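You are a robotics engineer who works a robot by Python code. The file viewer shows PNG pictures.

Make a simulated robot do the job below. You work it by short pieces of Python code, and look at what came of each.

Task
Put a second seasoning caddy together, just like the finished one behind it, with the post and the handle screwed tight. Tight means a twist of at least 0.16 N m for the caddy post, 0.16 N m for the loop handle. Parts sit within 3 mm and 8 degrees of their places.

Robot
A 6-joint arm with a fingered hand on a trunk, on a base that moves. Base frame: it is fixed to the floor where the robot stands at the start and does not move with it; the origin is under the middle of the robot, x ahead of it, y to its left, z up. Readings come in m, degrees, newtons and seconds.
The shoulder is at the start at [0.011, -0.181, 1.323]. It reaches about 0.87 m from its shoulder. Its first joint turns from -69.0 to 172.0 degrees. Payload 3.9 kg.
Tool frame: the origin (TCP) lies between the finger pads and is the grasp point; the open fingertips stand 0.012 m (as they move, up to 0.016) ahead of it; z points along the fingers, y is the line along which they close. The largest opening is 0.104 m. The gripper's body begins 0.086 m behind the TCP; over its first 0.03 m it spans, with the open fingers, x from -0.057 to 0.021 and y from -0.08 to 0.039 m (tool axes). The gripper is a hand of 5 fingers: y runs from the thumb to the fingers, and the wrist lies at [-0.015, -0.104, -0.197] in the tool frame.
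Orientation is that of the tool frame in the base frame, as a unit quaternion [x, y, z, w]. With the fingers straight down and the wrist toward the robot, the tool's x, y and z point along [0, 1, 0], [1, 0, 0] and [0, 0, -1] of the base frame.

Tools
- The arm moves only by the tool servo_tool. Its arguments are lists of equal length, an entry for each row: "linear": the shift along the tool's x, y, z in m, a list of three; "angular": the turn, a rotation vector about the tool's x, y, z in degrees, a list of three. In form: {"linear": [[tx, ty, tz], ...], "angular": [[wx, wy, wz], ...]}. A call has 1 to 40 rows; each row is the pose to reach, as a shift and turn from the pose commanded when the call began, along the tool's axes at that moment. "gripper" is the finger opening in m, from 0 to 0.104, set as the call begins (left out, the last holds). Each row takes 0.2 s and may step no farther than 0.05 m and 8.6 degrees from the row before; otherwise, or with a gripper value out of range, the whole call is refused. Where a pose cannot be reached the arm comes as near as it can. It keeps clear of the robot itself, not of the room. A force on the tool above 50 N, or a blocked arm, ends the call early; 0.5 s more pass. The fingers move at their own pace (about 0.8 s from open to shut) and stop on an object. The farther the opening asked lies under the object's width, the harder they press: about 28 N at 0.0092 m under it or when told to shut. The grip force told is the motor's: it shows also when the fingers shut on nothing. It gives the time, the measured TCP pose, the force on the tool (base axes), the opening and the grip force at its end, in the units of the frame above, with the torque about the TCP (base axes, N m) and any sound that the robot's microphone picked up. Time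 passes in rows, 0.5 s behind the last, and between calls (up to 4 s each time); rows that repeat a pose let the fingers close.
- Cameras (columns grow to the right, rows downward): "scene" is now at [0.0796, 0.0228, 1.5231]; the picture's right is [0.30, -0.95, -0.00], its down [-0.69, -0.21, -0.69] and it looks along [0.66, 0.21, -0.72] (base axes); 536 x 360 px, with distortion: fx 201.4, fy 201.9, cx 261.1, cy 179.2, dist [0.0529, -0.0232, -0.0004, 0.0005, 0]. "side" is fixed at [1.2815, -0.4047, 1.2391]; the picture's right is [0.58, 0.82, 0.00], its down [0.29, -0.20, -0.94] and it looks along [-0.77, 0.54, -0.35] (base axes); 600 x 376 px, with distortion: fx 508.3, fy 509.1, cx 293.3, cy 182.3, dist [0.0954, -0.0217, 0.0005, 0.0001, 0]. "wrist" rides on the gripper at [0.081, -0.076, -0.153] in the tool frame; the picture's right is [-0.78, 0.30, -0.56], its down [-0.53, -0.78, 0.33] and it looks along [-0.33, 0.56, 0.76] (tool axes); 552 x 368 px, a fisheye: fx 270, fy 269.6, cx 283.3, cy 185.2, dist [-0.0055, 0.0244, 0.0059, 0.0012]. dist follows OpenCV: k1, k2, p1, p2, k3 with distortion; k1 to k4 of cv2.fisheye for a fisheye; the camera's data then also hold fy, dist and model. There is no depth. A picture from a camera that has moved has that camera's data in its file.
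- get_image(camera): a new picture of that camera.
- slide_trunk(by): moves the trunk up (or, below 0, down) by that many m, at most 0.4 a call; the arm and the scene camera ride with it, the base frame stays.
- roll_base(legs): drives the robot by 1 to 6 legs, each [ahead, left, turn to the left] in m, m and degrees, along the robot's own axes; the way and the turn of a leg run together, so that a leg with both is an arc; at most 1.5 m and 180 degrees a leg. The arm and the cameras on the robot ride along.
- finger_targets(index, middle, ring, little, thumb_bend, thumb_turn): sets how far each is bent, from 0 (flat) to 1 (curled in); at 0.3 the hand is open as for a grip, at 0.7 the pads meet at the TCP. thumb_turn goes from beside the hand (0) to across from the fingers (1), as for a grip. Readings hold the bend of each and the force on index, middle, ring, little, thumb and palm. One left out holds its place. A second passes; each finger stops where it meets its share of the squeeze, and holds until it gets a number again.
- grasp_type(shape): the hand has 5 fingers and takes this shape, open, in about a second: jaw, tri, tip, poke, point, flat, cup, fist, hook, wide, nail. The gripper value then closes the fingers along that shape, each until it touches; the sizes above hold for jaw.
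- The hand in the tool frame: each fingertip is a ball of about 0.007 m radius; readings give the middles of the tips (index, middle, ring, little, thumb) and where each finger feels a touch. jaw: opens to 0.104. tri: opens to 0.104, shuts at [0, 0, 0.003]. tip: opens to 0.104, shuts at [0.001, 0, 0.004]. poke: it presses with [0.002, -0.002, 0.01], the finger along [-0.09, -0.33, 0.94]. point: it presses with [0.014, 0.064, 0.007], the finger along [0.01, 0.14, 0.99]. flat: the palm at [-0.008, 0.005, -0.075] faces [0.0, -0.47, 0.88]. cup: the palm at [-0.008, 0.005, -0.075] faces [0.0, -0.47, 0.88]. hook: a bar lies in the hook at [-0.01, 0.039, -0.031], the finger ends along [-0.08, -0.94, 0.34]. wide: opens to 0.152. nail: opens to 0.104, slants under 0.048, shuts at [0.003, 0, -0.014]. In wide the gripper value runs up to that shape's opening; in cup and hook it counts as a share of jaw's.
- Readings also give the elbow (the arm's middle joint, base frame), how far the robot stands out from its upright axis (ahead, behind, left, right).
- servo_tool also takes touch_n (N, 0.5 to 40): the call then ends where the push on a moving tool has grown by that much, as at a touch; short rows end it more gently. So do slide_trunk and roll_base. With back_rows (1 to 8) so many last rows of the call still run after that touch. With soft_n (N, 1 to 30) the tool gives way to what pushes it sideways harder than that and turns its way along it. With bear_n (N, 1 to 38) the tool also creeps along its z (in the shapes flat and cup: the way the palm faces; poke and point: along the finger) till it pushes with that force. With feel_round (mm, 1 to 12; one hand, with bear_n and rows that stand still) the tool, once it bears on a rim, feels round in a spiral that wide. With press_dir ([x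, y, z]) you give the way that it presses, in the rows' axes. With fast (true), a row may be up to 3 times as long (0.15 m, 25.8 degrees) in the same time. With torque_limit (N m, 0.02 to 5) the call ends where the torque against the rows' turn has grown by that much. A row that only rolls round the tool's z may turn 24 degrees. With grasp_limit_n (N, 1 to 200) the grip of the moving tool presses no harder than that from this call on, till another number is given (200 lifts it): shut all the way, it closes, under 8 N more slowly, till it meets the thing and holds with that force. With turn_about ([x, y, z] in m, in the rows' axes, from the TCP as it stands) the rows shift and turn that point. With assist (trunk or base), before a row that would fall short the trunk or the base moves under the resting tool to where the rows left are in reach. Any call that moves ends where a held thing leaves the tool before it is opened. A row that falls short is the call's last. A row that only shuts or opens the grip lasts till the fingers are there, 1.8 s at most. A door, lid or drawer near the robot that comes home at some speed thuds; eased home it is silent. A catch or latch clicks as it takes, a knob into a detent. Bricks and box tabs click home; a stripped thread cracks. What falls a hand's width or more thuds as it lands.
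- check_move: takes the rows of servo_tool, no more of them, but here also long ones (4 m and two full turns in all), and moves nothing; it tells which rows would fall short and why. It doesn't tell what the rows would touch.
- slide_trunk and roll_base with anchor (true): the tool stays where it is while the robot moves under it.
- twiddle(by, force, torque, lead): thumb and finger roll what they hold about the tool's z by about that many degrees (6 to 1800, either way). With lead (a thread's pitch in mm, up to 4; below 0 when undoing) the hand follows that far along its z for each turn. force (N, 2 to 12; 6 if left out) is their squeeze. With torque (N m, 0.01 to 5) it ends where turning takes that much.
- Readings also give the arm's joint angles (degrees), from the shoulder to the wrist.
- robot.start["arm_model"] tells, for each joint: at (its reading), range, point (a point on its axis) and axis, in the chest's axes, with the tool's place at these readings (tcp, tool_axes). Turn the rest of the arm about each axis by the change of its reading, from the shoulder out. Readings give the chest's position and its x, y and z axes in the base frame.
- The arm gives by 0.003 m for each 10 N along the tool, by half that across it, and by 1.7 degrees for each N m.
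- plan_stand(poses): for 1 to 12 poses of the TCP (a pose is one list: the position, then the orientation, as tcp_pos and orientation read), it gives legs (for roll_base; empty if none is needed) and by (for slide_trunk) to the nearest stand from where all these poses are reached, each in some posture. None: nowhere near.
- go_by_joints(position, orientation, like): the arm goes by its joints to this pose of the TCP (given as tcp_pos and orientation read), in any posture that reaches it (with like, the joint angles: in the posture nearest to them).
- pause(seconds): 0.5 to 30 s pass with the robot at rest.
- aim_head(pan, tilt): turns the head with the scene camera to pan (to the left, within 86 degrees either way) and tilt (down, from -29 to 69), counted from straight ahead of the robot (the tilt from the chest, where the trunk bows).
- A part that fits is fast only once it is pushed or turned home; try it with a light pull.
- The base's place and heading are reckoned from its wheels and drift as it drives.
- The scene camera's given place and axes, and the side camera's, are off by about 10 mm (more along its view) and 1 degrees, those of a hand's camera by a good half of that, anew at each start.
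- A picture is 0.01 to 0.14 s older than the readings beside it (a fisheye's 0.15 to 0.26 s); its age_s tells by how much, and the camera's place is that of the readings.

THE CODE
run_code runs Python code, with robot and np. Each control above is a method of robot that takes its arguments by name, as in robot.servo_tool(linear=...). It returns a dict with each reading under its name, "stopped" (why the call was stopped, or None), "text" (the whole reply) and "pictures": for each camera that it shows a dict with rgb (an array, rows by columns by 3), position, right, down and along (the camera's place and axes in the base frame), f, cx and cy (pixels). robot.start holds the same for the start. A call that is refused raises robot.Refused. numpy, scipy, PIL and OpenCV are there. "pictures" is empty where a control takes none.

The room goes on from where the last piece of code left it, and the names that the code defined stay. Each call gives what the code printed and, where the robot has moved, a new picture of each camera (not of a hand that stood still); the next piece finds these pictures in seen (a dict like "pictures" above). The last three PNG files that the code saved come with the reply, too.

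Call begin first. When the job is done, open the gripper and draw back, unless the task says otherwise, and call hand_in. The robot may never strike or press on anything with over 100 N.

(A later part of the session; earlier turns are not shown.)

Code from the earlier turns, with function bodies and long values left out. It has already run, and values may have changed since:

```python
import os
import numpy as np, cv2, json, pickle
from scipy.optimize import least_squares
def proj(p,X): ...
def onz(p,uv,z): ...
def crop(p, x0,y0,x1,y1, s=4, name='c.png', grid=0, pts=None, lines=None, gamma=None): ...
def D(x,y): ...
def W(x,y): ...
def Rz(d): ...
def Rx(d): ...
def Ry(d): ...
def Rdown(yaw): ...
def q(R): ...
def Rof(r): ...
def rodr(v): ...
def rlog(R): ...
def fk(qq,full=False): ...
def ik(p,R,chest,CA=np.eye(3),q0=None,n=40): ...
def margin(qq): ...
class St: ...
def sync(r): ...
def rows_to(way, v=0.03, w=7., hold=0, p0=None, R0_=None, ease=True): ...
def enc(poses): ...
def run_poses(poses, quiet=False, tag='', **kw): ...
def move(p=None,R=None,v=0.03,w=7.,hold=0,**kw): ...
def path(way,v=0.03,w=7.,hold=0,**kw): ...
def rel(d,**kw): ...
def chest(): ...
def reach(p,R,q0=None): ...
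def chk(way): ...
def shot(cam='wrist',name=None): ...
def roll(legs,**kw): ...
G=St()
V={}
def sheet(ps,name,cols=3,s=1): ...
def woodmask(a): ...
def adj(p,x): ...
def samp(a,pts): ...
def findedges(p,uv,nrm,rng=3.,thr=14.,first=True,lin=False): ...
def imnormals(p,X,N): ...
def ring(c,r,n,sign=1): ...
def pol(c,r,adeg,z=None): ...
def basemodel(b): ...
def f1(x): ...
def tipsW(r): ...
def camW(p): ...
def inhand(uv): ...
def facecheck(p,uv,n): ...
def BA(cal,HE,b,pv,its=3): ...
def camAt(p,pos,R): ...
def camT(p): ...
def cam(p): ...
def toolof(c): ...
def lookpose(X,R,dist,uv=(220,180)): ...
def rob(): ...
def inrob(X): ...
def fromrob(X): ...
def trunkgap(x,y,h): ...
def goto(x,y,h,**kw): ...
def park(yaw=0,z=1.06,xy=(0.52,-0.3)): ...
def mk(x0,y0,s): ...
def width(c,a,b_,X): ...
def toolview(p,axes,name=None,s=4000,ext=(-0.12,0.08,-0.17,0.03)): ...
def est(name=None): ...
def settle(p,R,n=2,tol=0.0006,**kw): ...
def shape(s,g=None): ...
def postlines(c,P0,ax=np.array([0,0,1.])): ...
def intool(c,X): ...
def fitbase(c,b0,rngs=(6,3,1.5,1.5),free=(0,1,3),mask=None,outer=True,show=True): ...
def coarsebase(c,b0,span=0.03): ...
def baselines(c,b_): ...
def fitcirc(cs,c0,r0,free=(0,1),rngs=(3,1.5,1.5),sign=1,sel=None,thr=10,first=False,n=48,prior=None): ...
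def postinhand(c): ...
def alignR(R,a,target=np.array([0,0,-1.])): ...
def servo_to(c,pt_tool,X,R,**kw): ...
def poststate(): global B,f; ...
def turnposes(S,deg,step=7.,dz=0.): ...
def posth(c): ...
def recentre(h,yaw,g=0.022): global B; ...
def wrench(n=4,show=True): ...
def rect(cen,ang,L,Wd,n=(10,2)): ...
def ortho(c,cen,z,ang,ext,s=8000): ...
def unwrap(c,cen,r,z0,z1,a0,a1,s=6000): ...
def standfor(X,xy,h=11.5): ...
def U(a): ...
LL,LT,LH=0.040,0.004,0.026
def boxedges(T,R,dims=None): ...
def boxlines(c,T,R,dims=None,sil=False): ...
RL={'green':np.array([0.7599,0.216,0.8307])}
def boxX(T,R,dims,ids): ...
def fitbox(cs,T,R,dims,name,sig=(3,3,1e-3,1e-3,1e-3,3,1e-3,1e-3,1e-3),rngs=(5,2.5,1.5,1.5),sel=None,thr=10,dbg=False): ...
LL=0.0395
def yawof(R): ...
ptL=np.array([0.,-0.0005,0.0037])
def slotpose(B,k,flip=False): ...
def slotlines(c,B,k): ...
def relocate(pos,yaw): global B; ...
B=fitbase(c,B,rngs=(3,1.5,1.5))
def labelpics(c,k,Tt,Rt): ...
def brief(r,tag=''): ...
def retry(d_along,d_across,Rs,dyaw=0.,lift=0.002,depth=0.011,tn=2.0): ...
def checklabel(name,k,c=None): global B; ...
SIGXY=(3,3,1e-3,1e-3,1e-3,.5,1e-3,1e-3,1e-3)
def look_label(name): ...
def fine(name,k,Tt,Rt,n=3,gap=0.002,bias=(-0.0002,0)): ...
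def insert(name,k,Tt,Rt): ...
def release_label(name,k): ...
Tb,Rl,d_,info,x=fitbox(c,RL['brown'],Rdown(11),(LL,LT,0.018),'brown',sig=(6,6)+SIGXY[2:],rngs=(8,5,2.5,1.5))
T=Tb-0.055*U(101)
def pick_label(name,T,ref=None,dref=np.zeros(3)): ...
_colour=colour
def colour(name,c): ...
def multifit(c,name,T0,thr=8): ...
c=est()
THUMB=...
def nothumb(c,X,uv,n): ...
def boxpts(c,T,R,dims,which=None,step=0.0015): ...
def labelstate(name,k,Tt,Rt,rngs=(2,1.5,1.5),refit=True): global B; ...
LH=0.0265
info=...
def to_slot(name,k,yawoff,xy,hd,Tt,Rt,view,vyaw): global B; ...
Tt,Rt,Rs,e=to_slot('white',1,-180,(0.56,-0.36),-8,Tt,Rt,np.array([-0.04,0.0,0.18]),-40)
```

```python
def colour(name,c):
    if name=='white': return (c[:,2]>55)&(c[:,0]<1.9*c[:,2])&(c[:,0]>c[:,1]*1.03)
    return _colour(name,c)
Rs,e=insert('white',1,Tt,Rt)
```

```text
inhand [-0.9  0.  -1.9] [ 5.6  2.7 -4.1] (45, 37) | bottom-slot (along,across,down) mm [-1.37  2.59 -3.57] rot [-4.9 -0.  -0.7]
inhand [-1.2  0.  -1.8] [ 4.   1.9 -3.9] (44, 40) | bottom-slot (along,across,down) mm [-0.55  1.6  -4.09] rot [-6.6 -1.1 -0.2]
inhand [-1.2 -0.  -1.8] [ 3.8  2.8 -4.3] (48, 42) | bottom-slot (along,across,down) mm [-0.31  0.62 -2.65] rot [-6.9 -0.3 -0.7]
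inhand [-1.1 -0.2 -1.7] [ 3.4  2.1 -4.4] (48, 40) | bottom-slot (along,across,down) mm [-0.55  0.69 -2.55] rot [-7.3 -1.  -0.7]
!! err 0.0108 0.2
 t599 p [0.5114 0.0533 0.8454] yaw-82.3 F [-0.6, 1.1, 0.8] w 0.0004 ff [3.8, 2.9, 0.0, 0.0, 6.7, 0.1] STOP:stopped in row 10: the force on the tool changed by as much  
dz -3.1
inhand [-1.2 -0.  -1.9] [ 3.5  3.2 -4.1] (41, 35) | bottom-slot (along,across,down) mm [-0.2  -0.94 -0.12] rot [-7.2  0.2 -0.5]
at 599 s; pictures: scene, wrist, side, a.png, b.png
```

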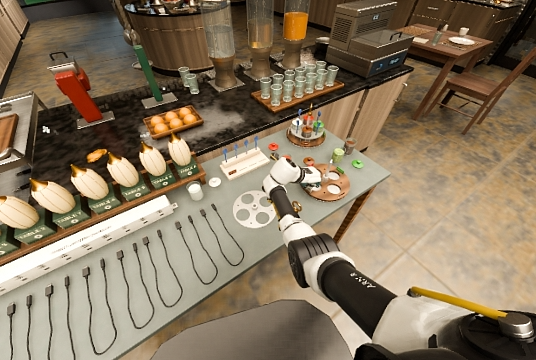

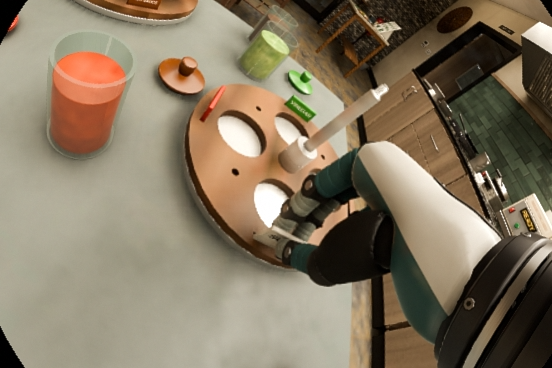

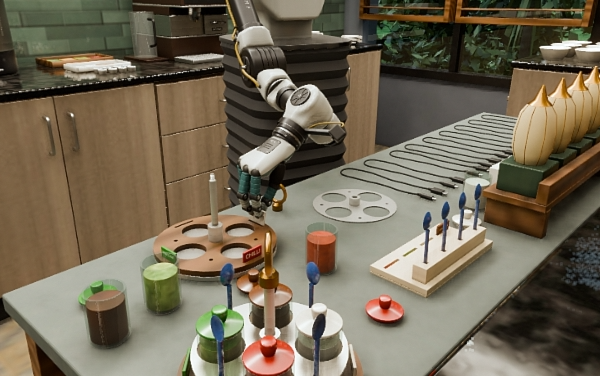

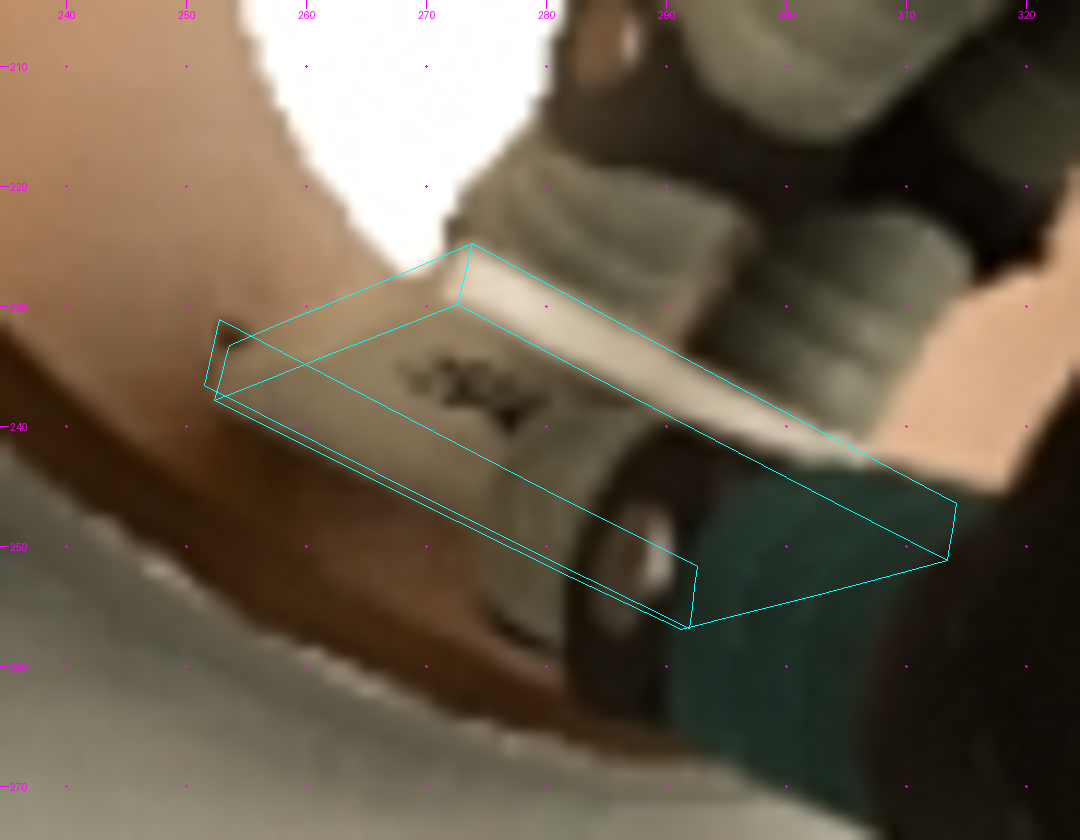

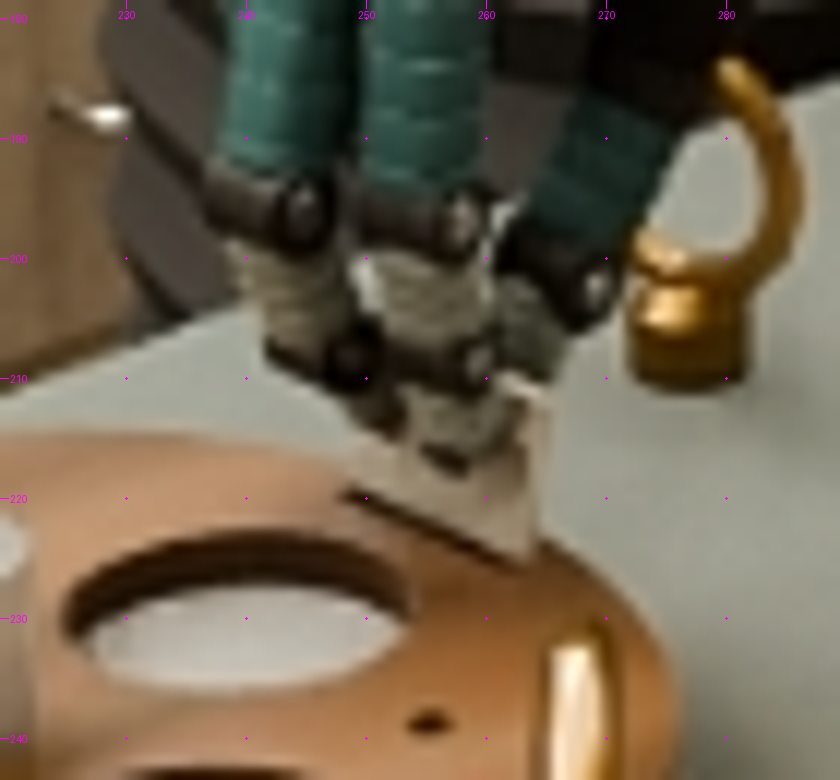

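```python
rel([0,0,0.003],hold=3,quiet=True)
c,Tt,Rt,bot,S,Rs,e=labelstate('white',1,Tt,Rt)
c,Tt,Rt,bot,S,Rs,e=labelstate('white',1,Tt,Rt)
servo_to(c,bot,S+[0,0,0.002],Rs@Rx(-1)@Rt.T,v=0.003,w=2,hold=4)
Rs,e=insert('white',1,Tt,Rt)
```

```text
inhand [-0.6 -0.1 -1.7] [ 3.2  1.8 -4.6] (46, 38) | bottom-slot (along,across,down) mm [-1.32 -1.77 -2.48] rot [-7.5 -1.4 -0.8]
inhand [-0.5 -0.1 -1.7] [ 3.1  1.7 -4.8] (46, 39) | bottom-slot (along,across,down) mm [-1.28 -1.69 -2.48] rot [-7.6 -1.5 -1. ]
inhand [-1.   0.  -1.9] [ 3.9  2.3 -4.7] (48, 40) | bottom-slot (along,across,down) mm [ 1.09  1.12 -1.78] rot [-0.1  0.7  0. ]
inhand [-0.9 -0.  -1.9] [ 3.8  2.6 -4.9] (49, 42) | bottom-slot (along,across,down) mm [-0.21 -0.18 -1.69] rot [-0.2  1.  -0.2]
 t608 p [0.511  0.0497 0.8348] yaw-83.4 F [-0.8, -0.1, -0.1] w 0.0012 ff [3.1, 3.5, 0.1, 0.1, 6.3, 0.0]   | mean force: [-0.05, -0.13, 0.28]
dz -11.5
inhand [-1.1  0.1 -1.9] [ 4.9  1.3 -4.8] (28, 22) | bottom-slot (along,across,down) mm [-1.01 -0.62 10.18] rot [ 0.9 -0.3 -0.1]
at 608 s; pictures: scene, wrist, side, a.png, b.png
```

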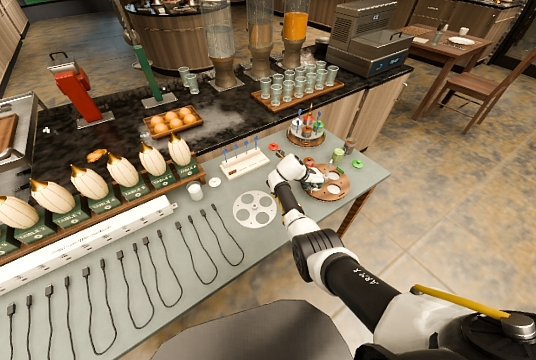

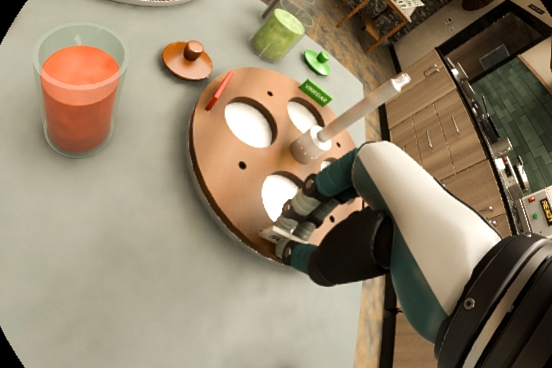

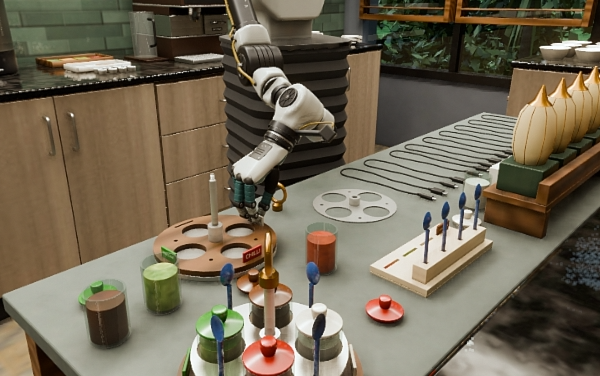

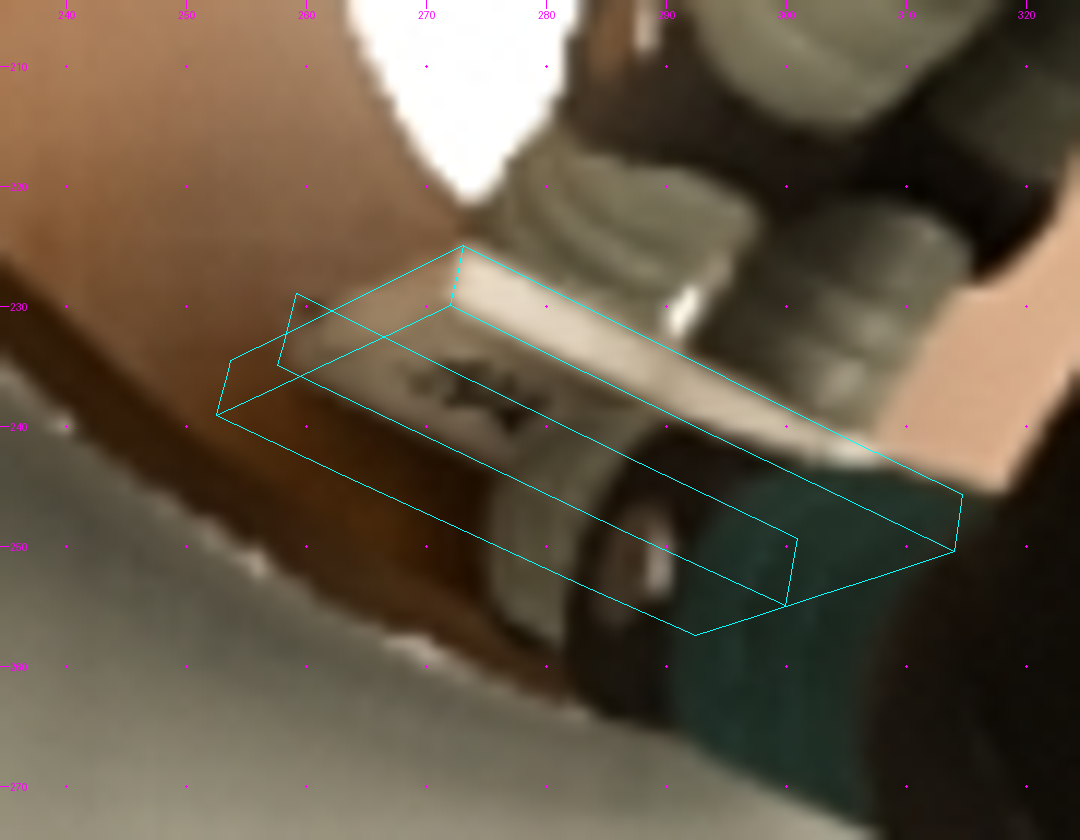

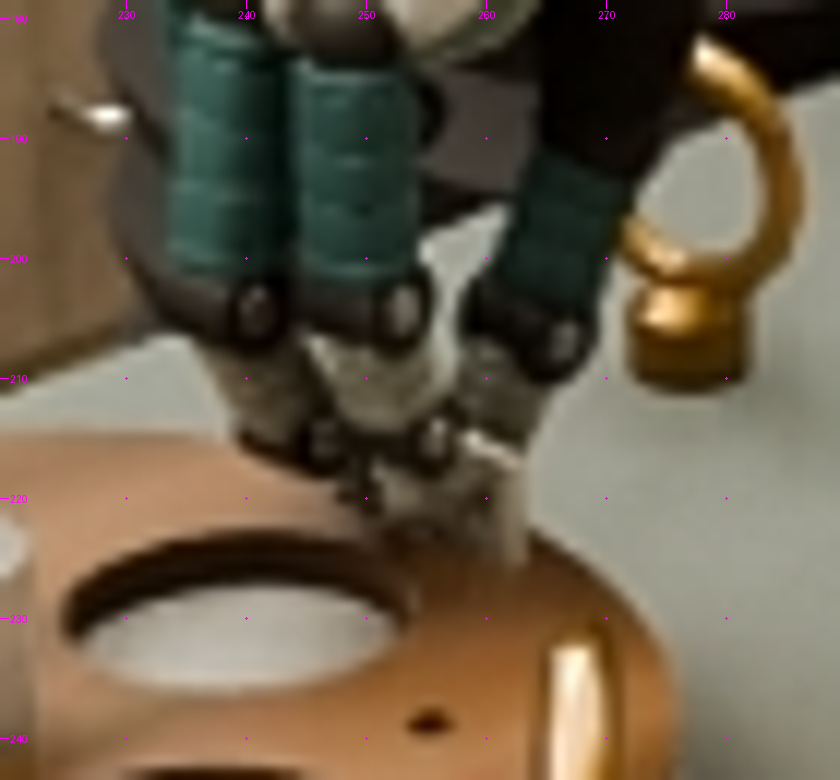

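```python
release_label('white',1); os.replace('a.png','c.png')
RL['brown']=Tb.copy()
c=look_label('brown')
T,Rl,d_,info,x=fitbox(c,RL['brown'],Rdown(11),(LL,LT,0.018),'brown',sig=(6,6)+SIGXY[2:],rngs=(8,5,2.5,1.5)); print(T,info,x)
assert info[1]>50
Tt,Rt=pick_label('brown',T)
```

```text
base [ 0.5287 -0.0451  0.8206 11.3259] n 133 med res 0.16 inl 120
 t618 p [0.5083 0.1188 1.0298] yaw-8.2 F [-0.1, -0.6, -0.2] w 0.0115 ff [0.1, 0.0, 0.0, 0.0, 0.1, 0.0]  
roll t620 p [0.6731 0.3079 1.0289] yaw11.3 F [-0.6, 0.6, -0.6] w 0.0115 ff [0.0, 0.0, 0.0, 0.0, 0.0, 0.0]  
  base [0.0774, 0.4719, 11.5] q [28.7, 9.9, 0.0, 102.6, 9.6, -93.9, 2.3]
[0.7302 0.32   0.831 ] (82, 67) [-0.6235 -2.1258  0.      0.      0.      0.1737 -0.     -0.      0.    ]
[0.7306 0.3197 0.831 ] (56, 49) [-0.3454  0.3158] [-1.4089  6.5072 34.0829]
[0.7307 0.3199 0.831 ] (49, 42) [0.1581 0.1341] [ 1.0274 -0.6871 14.7549]
 t628 p [0.7318 0.3208 0.8298] yaw11.2 F [-0.2, 0.5, 0.4] w 0.0115 ff [0.0, 0.0, 0.0, 0.0, 0.1, 0.0]   | mean force: [0.19, 0.08, -0.01]
[0.7309 0.3198 0.831 ] (59, 46) [-0.1054  0.2084] [-0.7533 -0.4331 -0.9797]
 t630 p [0.7319 0.3208 0.8298] yaw11.2 F [0.3, 0.3, 0.3] w 0.0009 ff [3.8, 3.0, 0.0, 0.0, 6.4, 0.0]   | mean force: [0.02, 0.08, 0.04]
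 t632 p [0.7321 0.3195 0.8456] yaw11.2 F [-0.6, 0.1, -0.5] w 0.0006 ff [3.4, 3.1, 0.0, 0.0, 6.6, 0.0]   | mean force: [0.01, 0.43, -0.04]
[[0.0095, 0.0009, 0.0038], [-0.0088, 0.0008, 0.0033], None, None, [0.0001, -0.0031, 0.0029]]
[-0.9546 -0.1133 -0.9988] [ 1.8193 -0.2264 -1.642 ] (51, 44)
at 636 s; pictures: scene, wrist, side, c.png, a.png
```

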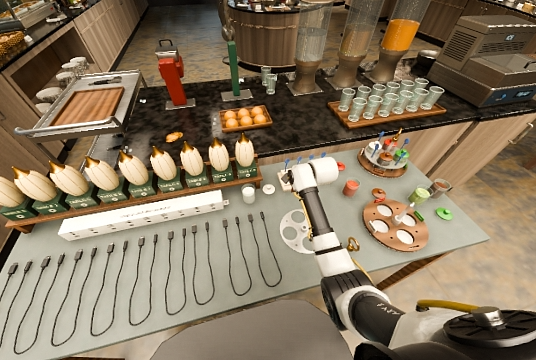

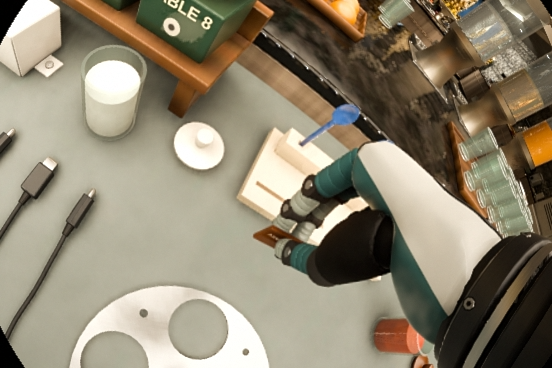

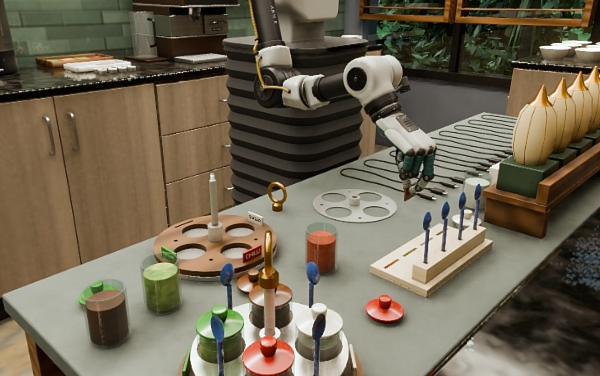

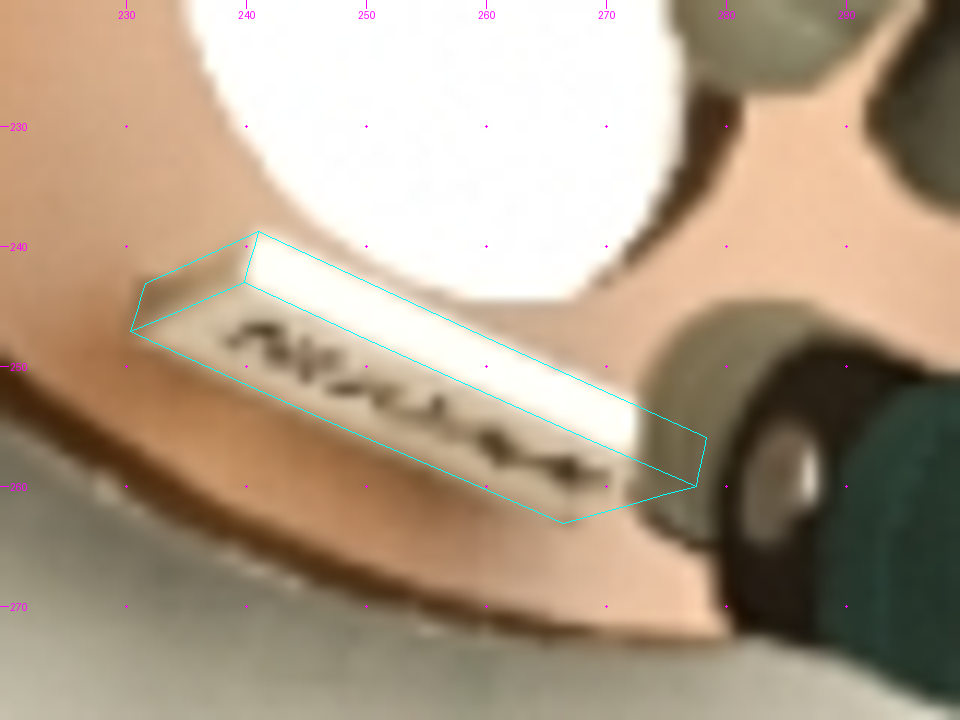

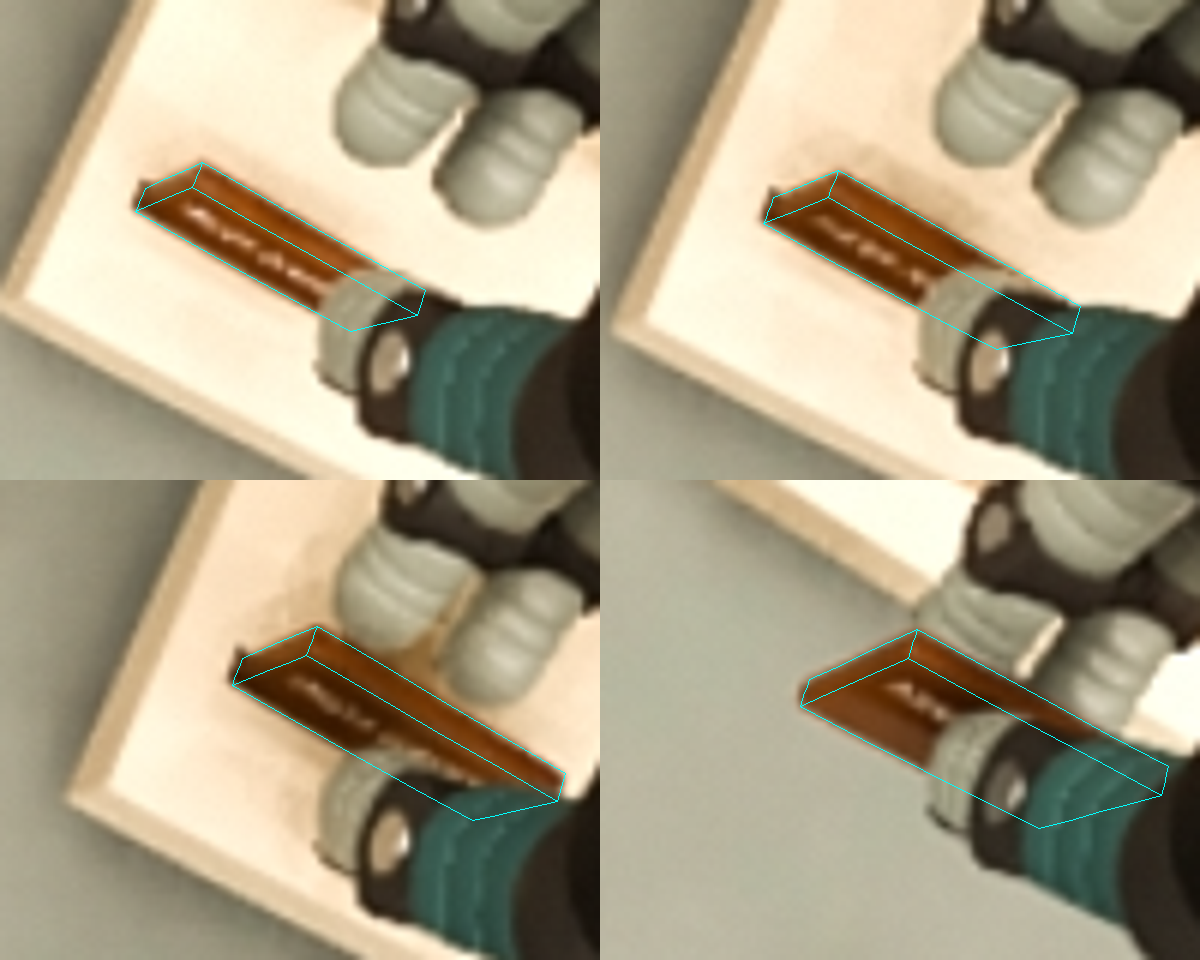

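```python
Tt,Rt,Rs,e=to_slot('brown',2,-180,(0.49,-0.32),11.5,Tt,Rt,np.array([-0.03,-0.07,0.18]),11)
```

```text
t639 p [0.6626 0.2536 1.0294] yaw11.2 F [0.0, -0.4, -0.6] w 0.0001 ff [3.7, 2.8, 0.1, 0.1, 6.5, 0.0]  
roll t643 p [ 0.4686 -0.0636  1.0296] yaw11.3 F [0.3, -0.3, 0.0] w 0.0012 ff [3.6, 3.0, 0.0, 0.1, 6.6, 0.0]  
  base [-0.115, 0.1582, 11.5] q [24.4, 21.7, 0.0, 106.2, 20.9, -92.0, 6.0]
base [ 0.5224 -0.0473  0.8206 11.1442] n 220 med res 0.22 inl 178
(np.float64(0.0), np.float64(26.0), array([  7.,  16.,   0.,  92.,  16., -62.,   1.]))
 t653 p [ 0.4283 -0.0665  0.8709] yaw11.4 F [0.2, 0.5, -1.2] w 0.0012 ff [3.5, 3.0, 0.0, 0.0, 6.6, 0.0]   | mean force: [-0.06, -0.1, -0.14]
inhand [-1.  -0.  -1.1] [ 3.6  0.2 -2.8] (47, 39) | bottom-slot (along,across,down) mm [ -0.25  -0.71 -23.86] rot [ 3.6  0.3 -3. ]
inhand [-0.8 -0.1 -1.1] [ 5.   1.2 -3.2] (48, 45) | bottom-slot (along,across,down) mm [ 0.02 -0.15 -7.21] rot [ 1.2  0.7 -0.6]
inhand [ 0.3  0.4 -1.2] [ 6.6  0.9 -2.5] (51, 35) | bottom-slot (along,across,down) mm [ 1.43 -1.13 -2.95] rot [3.1 0.7 0.5]
at 656 s; pictures: scene, wrist, side, a.png, b.png
```

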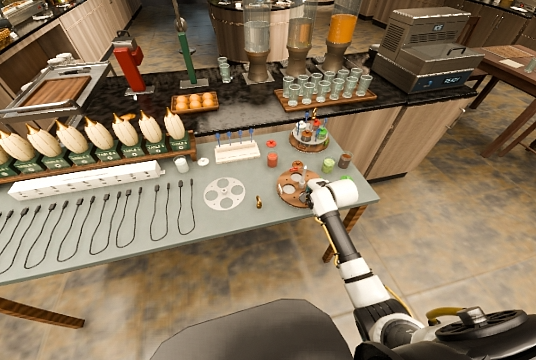

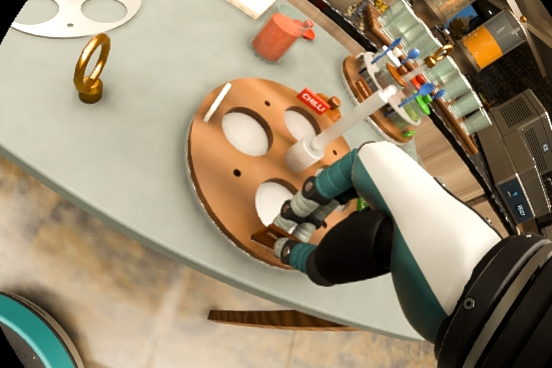

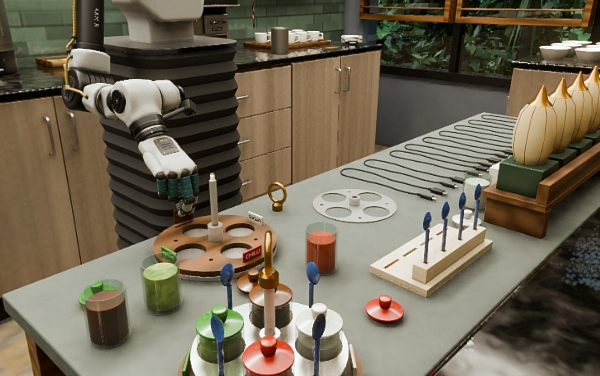

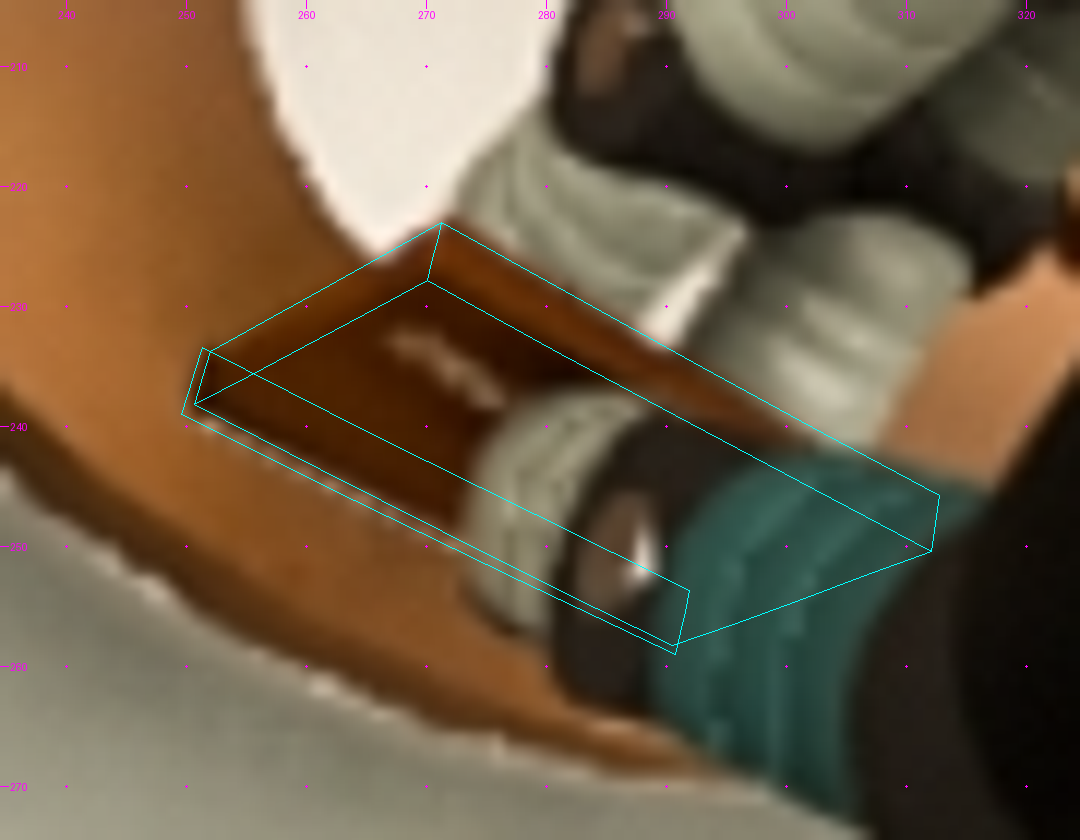

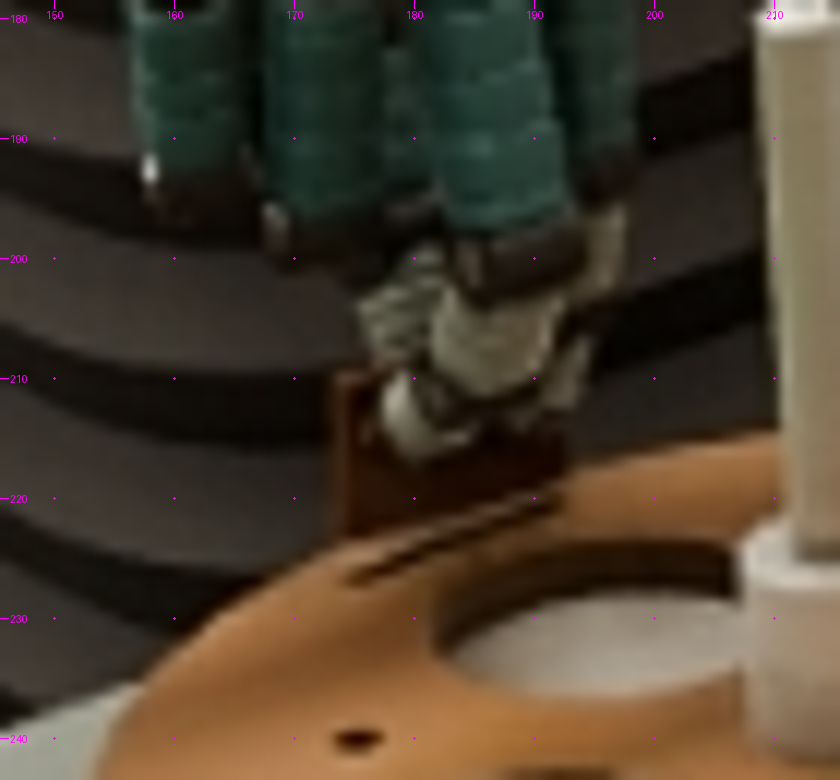

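```python
c,Tt1,Rt1,bot,S,Rs,e=labelstate('brown',2,Tt,Rt)
servo_to(c,bot,S+[0,0,0.002],Rs@Rt1.T,v=0.003,w=2,hold=4); Tt,Rt=Tt1,Rt1
Rs,e=insert('brown',2,Tt,Rt)
```

```text
inhand [ 0.2  0.4 -1.2] [ 6.8  0.7 -2.2] (49, 36) | bottom-slot (along,across,down) mm [ 1.3  -1.2  -2.96] rot [3.3 0.6 0.7]
inhand [ 0.2  0.1 -1. ] [ 7.9  1.  -2.3] (50, 42) | bottom-slot (along,across,down) mm [ 0.78 -1.52 -2.2 ] rot [ 1.3  0.2 -0.2]
inhand [-1.  -0.  -1.2] [ 8.1  1.2 -3. ] (41, 30) | bottom-slot (along,across,down) mm [-0.43 -0.97 -3.67] rot [ 1.6  0.4 -0.9]
inhand [-1.3  0.1 -1.2] [ 5.4  0.7 -3.1] (42, 36) | bottom-slot (along,across,down) mm [-0.95  1.91 -2.12] rot [-1.2 -0.2 -0.9]
inhand [-0.8 -0.1 -1.2] [ 9.3  2.  -3.1] (48, 35) | bottom-slot (along,across,down) mm [ 0.62 -2.56 -3.65] rot [ 2.7  1.3 -1. ]
!! err 0.0120 0.3
 t662 p [ 0.4281 -0.0662  0.8452] yaw9.1 F [0.6, -0.7, 0.8] w 0.0031 ff [3.8, 2.8, 0.1, 0.1, 6.9, 0.0] STOP:stopped in row 8: the force on the tool changed by as much a 
dz -3.8
inhand [-1.4  0.2 -1.4] [ 6.9  1.4 -3.7] (48, 33) | bottom-slot (along,across,down) mm [-0.71 -0.55  0.72] rot [ 0.3  0.6 -1.6]
at 662 s; pictures: scene, wrist, side, a.png, b.png
```

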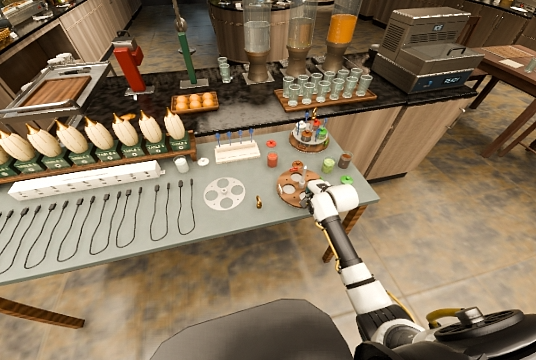

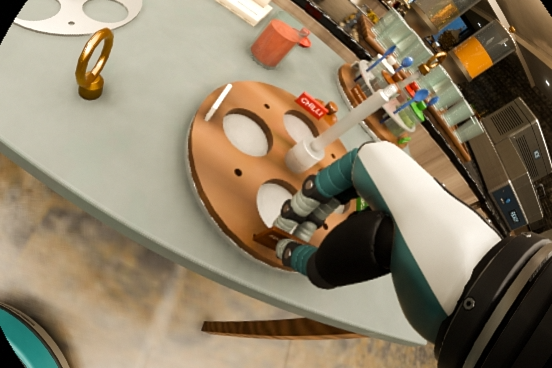

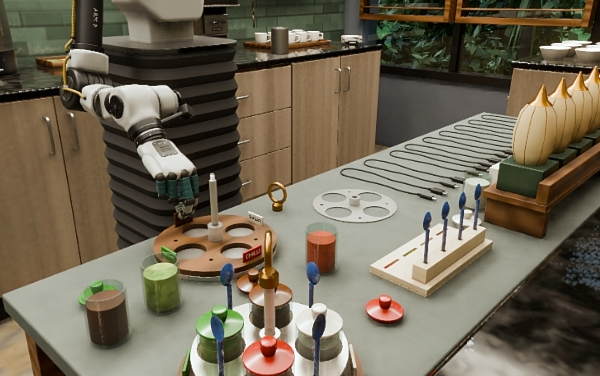

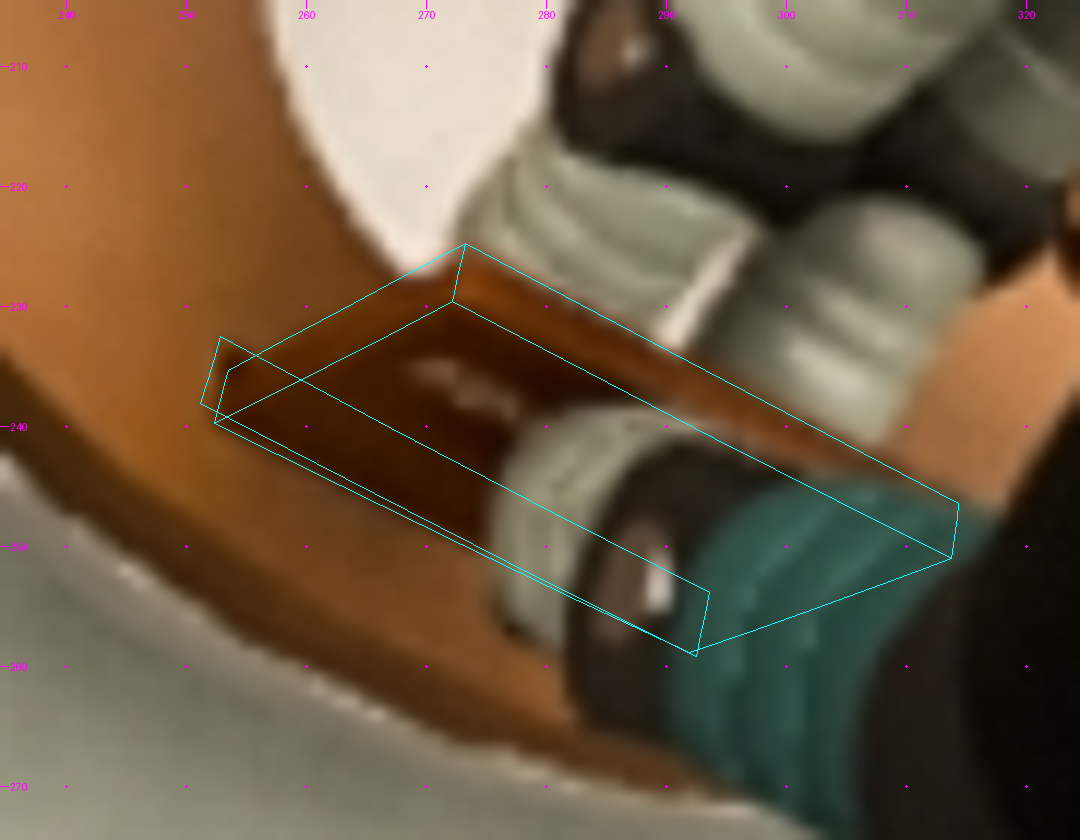

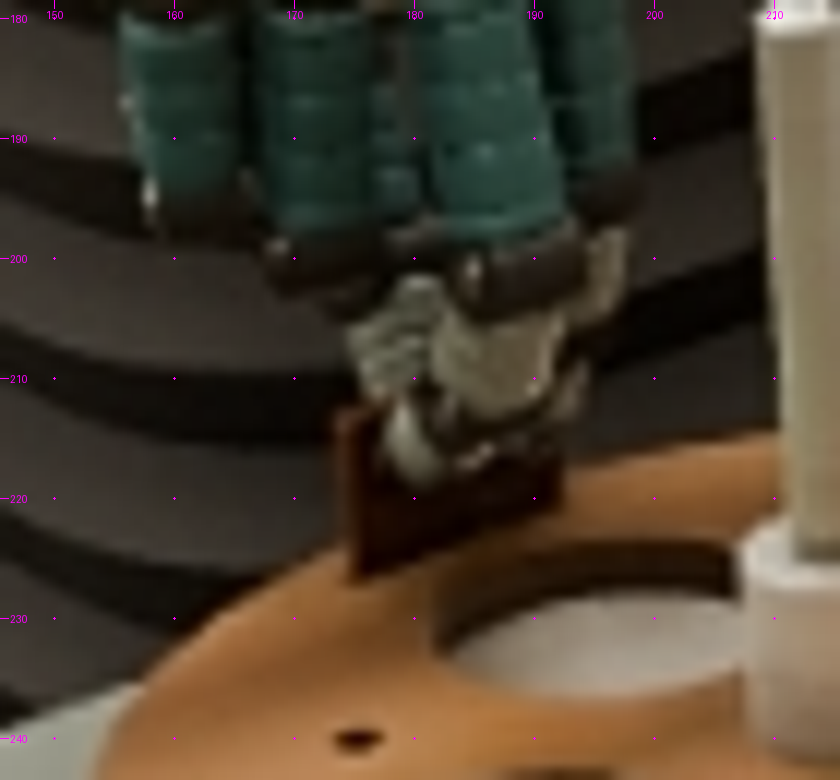

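```python
r=retry(0.4,0.6,Rs,dyaw=-0.9,lift=0.0015)
c,Tt1,Rt1,bot,S,Rs,e=labelstate('brown',2,Tt,Rt); labelpics(c,2,Tt1,Rt1)
```

```text
!! err 0.0010 0.5
dz -10.0 [0.4287, -0.0654, 0.8352] [-0.4, -2.5, 1.4] True
inhand [-1.1  0.1 -1.2] [ 6.9  0.2 -3. ] (26, 22) | bottom-slot (along,across,down) mm [-0.88  0.77 10.83] rot [-0.1 -0.7  0.1]
at 669 s; pictures: scene, wrist, side, a.png, b.png
```

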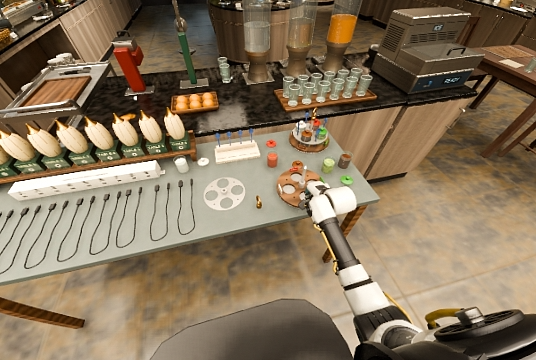

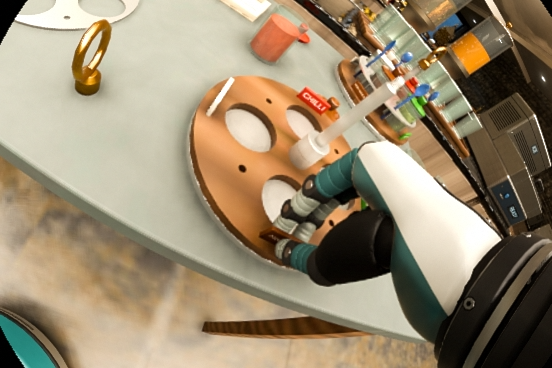

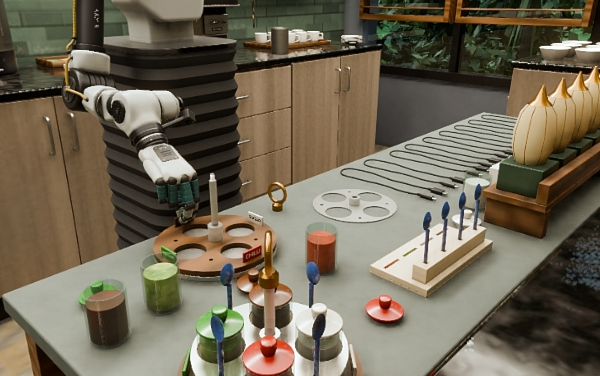

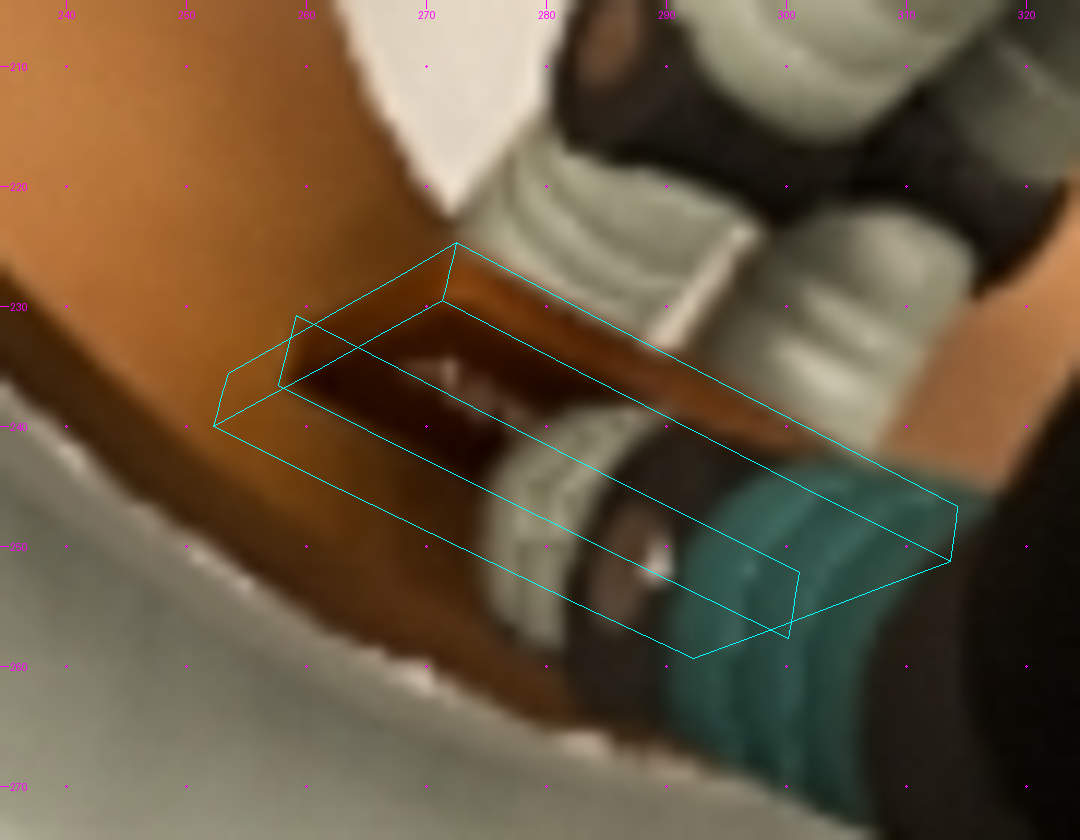

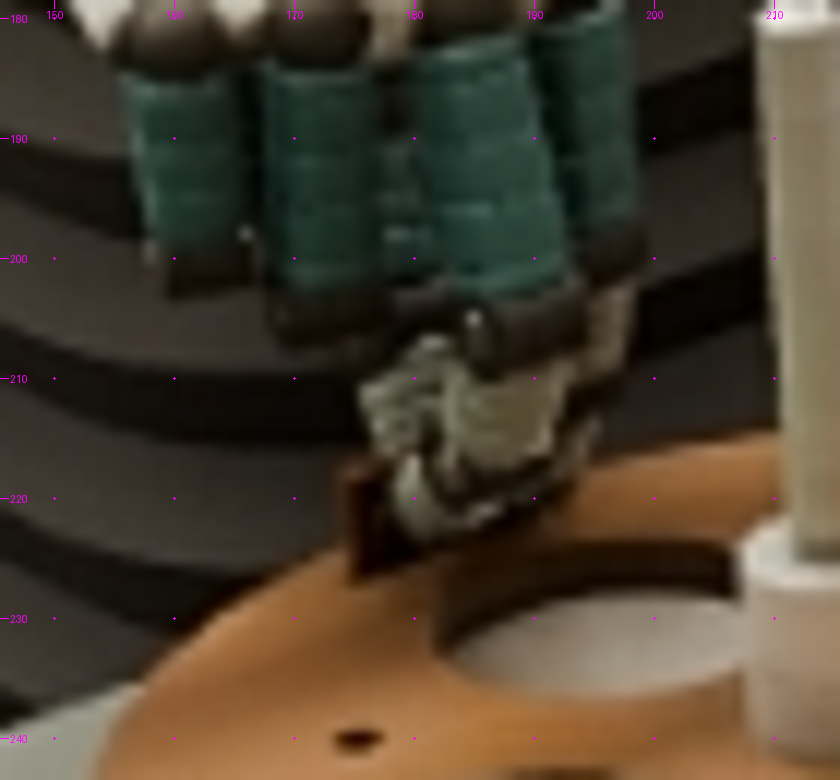

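```python
release_label('brown',2)
def discmodel(d):
    c=d[:3]; a,rp,rw,ro=d[3:7]; Xs=[];Ns=[]
    for k in range(4):
        X,N=ring(pol(c,rp,a+90*k),rw,32,-1); Xs.append(X); Ns.append(N)
    X,N=ring(c,ro,96); Xs.append(X); Ns.append(N)
    return np.vstack(Xs),np.vstack(Ns)
def fitdisc(cs,d0,free=(0,1,3),rngs=(6,3,1.5,1.5),mask=None,show=True,bright=170,tilt=False):
    if isinstance(cs,dict): cs=[cs]
    d=np.array(d0,float); free=list(free); sc=np.array([1e-3,1e-3,1e-3,1,1e-3,1e-3,1e-3])
    for rng in rngs:
        D=[]
        for c in cs:
            X,N=discmodel(d); uv,n=imnormals(c,X,N); off,ok=findedges(c,uv,n,rng=rng,thr=10); e=uv+n*off[:,None]
            col=samp(c['rgb'].astype(float),e-2*n); ok&=~inhand(uv)&(col.min(1)>bright)
            if mask is not None: ok&=mask(c,X,N,uv)
            D.append((c,ok,e[ok],n[ok]))
        def f(x):
            dd=d.copy(); dd[free]+=x*sc[free]; X=discmodel(dd)[0]; return np.concatenate([((proj(c,X[ok])-e)*n).sum(1) for c,ok,e,n in D])
        s=least_squares(f,np.zeros(len(free)),loss='cauchy',f_scale=max(0.3,rng/6)); d[free]+=s.x*sc[free]
    if show: print('disc',d,'n',len(s.fun),'med %.2f'%np.median(np.abs(s.fun)),'inl',(np.abs(s.fun)<0.5).sum())
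    return d
l7,l8=cam(V['l7']),cam(V['l8'])
print(onz(l7,[(103,169),(167,171),(113,245),(179,237)],0.804))
Xh=onz(l7,[(103,169),(167,171),(179,237),(113,245)],0.804); cen=Xh.mean(0); a0=np.degrees(np.arctan2(*(Xh[1]-cen)[[1,0]])); print(cen,a0)
lvs=[cam(V[k]) for k in ('l0','l3','l4','l5','l6','l7','l8')]
DM=fitdisc(lvs,np.r_[cen,a0,0.0558,0.0275,0.089],free=range(7))
crop(l8,120,95,270,245,8,'b.png',grid=10,lines=baselines(l8,DM),gamma=1.5)
crop(cam(V['l6']),10,240,100,330,12,'c.png',grid=10,gamma=1.5)
```

```text
base [ 0.5214 -0.0478  0.8206 11.3203] n 137 med res 0.25 inl 111
[[0.5198 0.3531 0.804 ]
 [0.5804 0.3074 0.804 ]
 [0.478  0.28   0.804 ]
 [0.5399 0.2401 0.804 ]]
[0.5295 0.2951 0.804 ] 13.559920139282598
disc [ 0.529   0.2954  0.8031 12.2081  0.0561  0.0275  0.0901] n 1302 med 0.28 inl 922
at 676 s; pictures: scene, wrist, side, a.png, b.png, c.png
```

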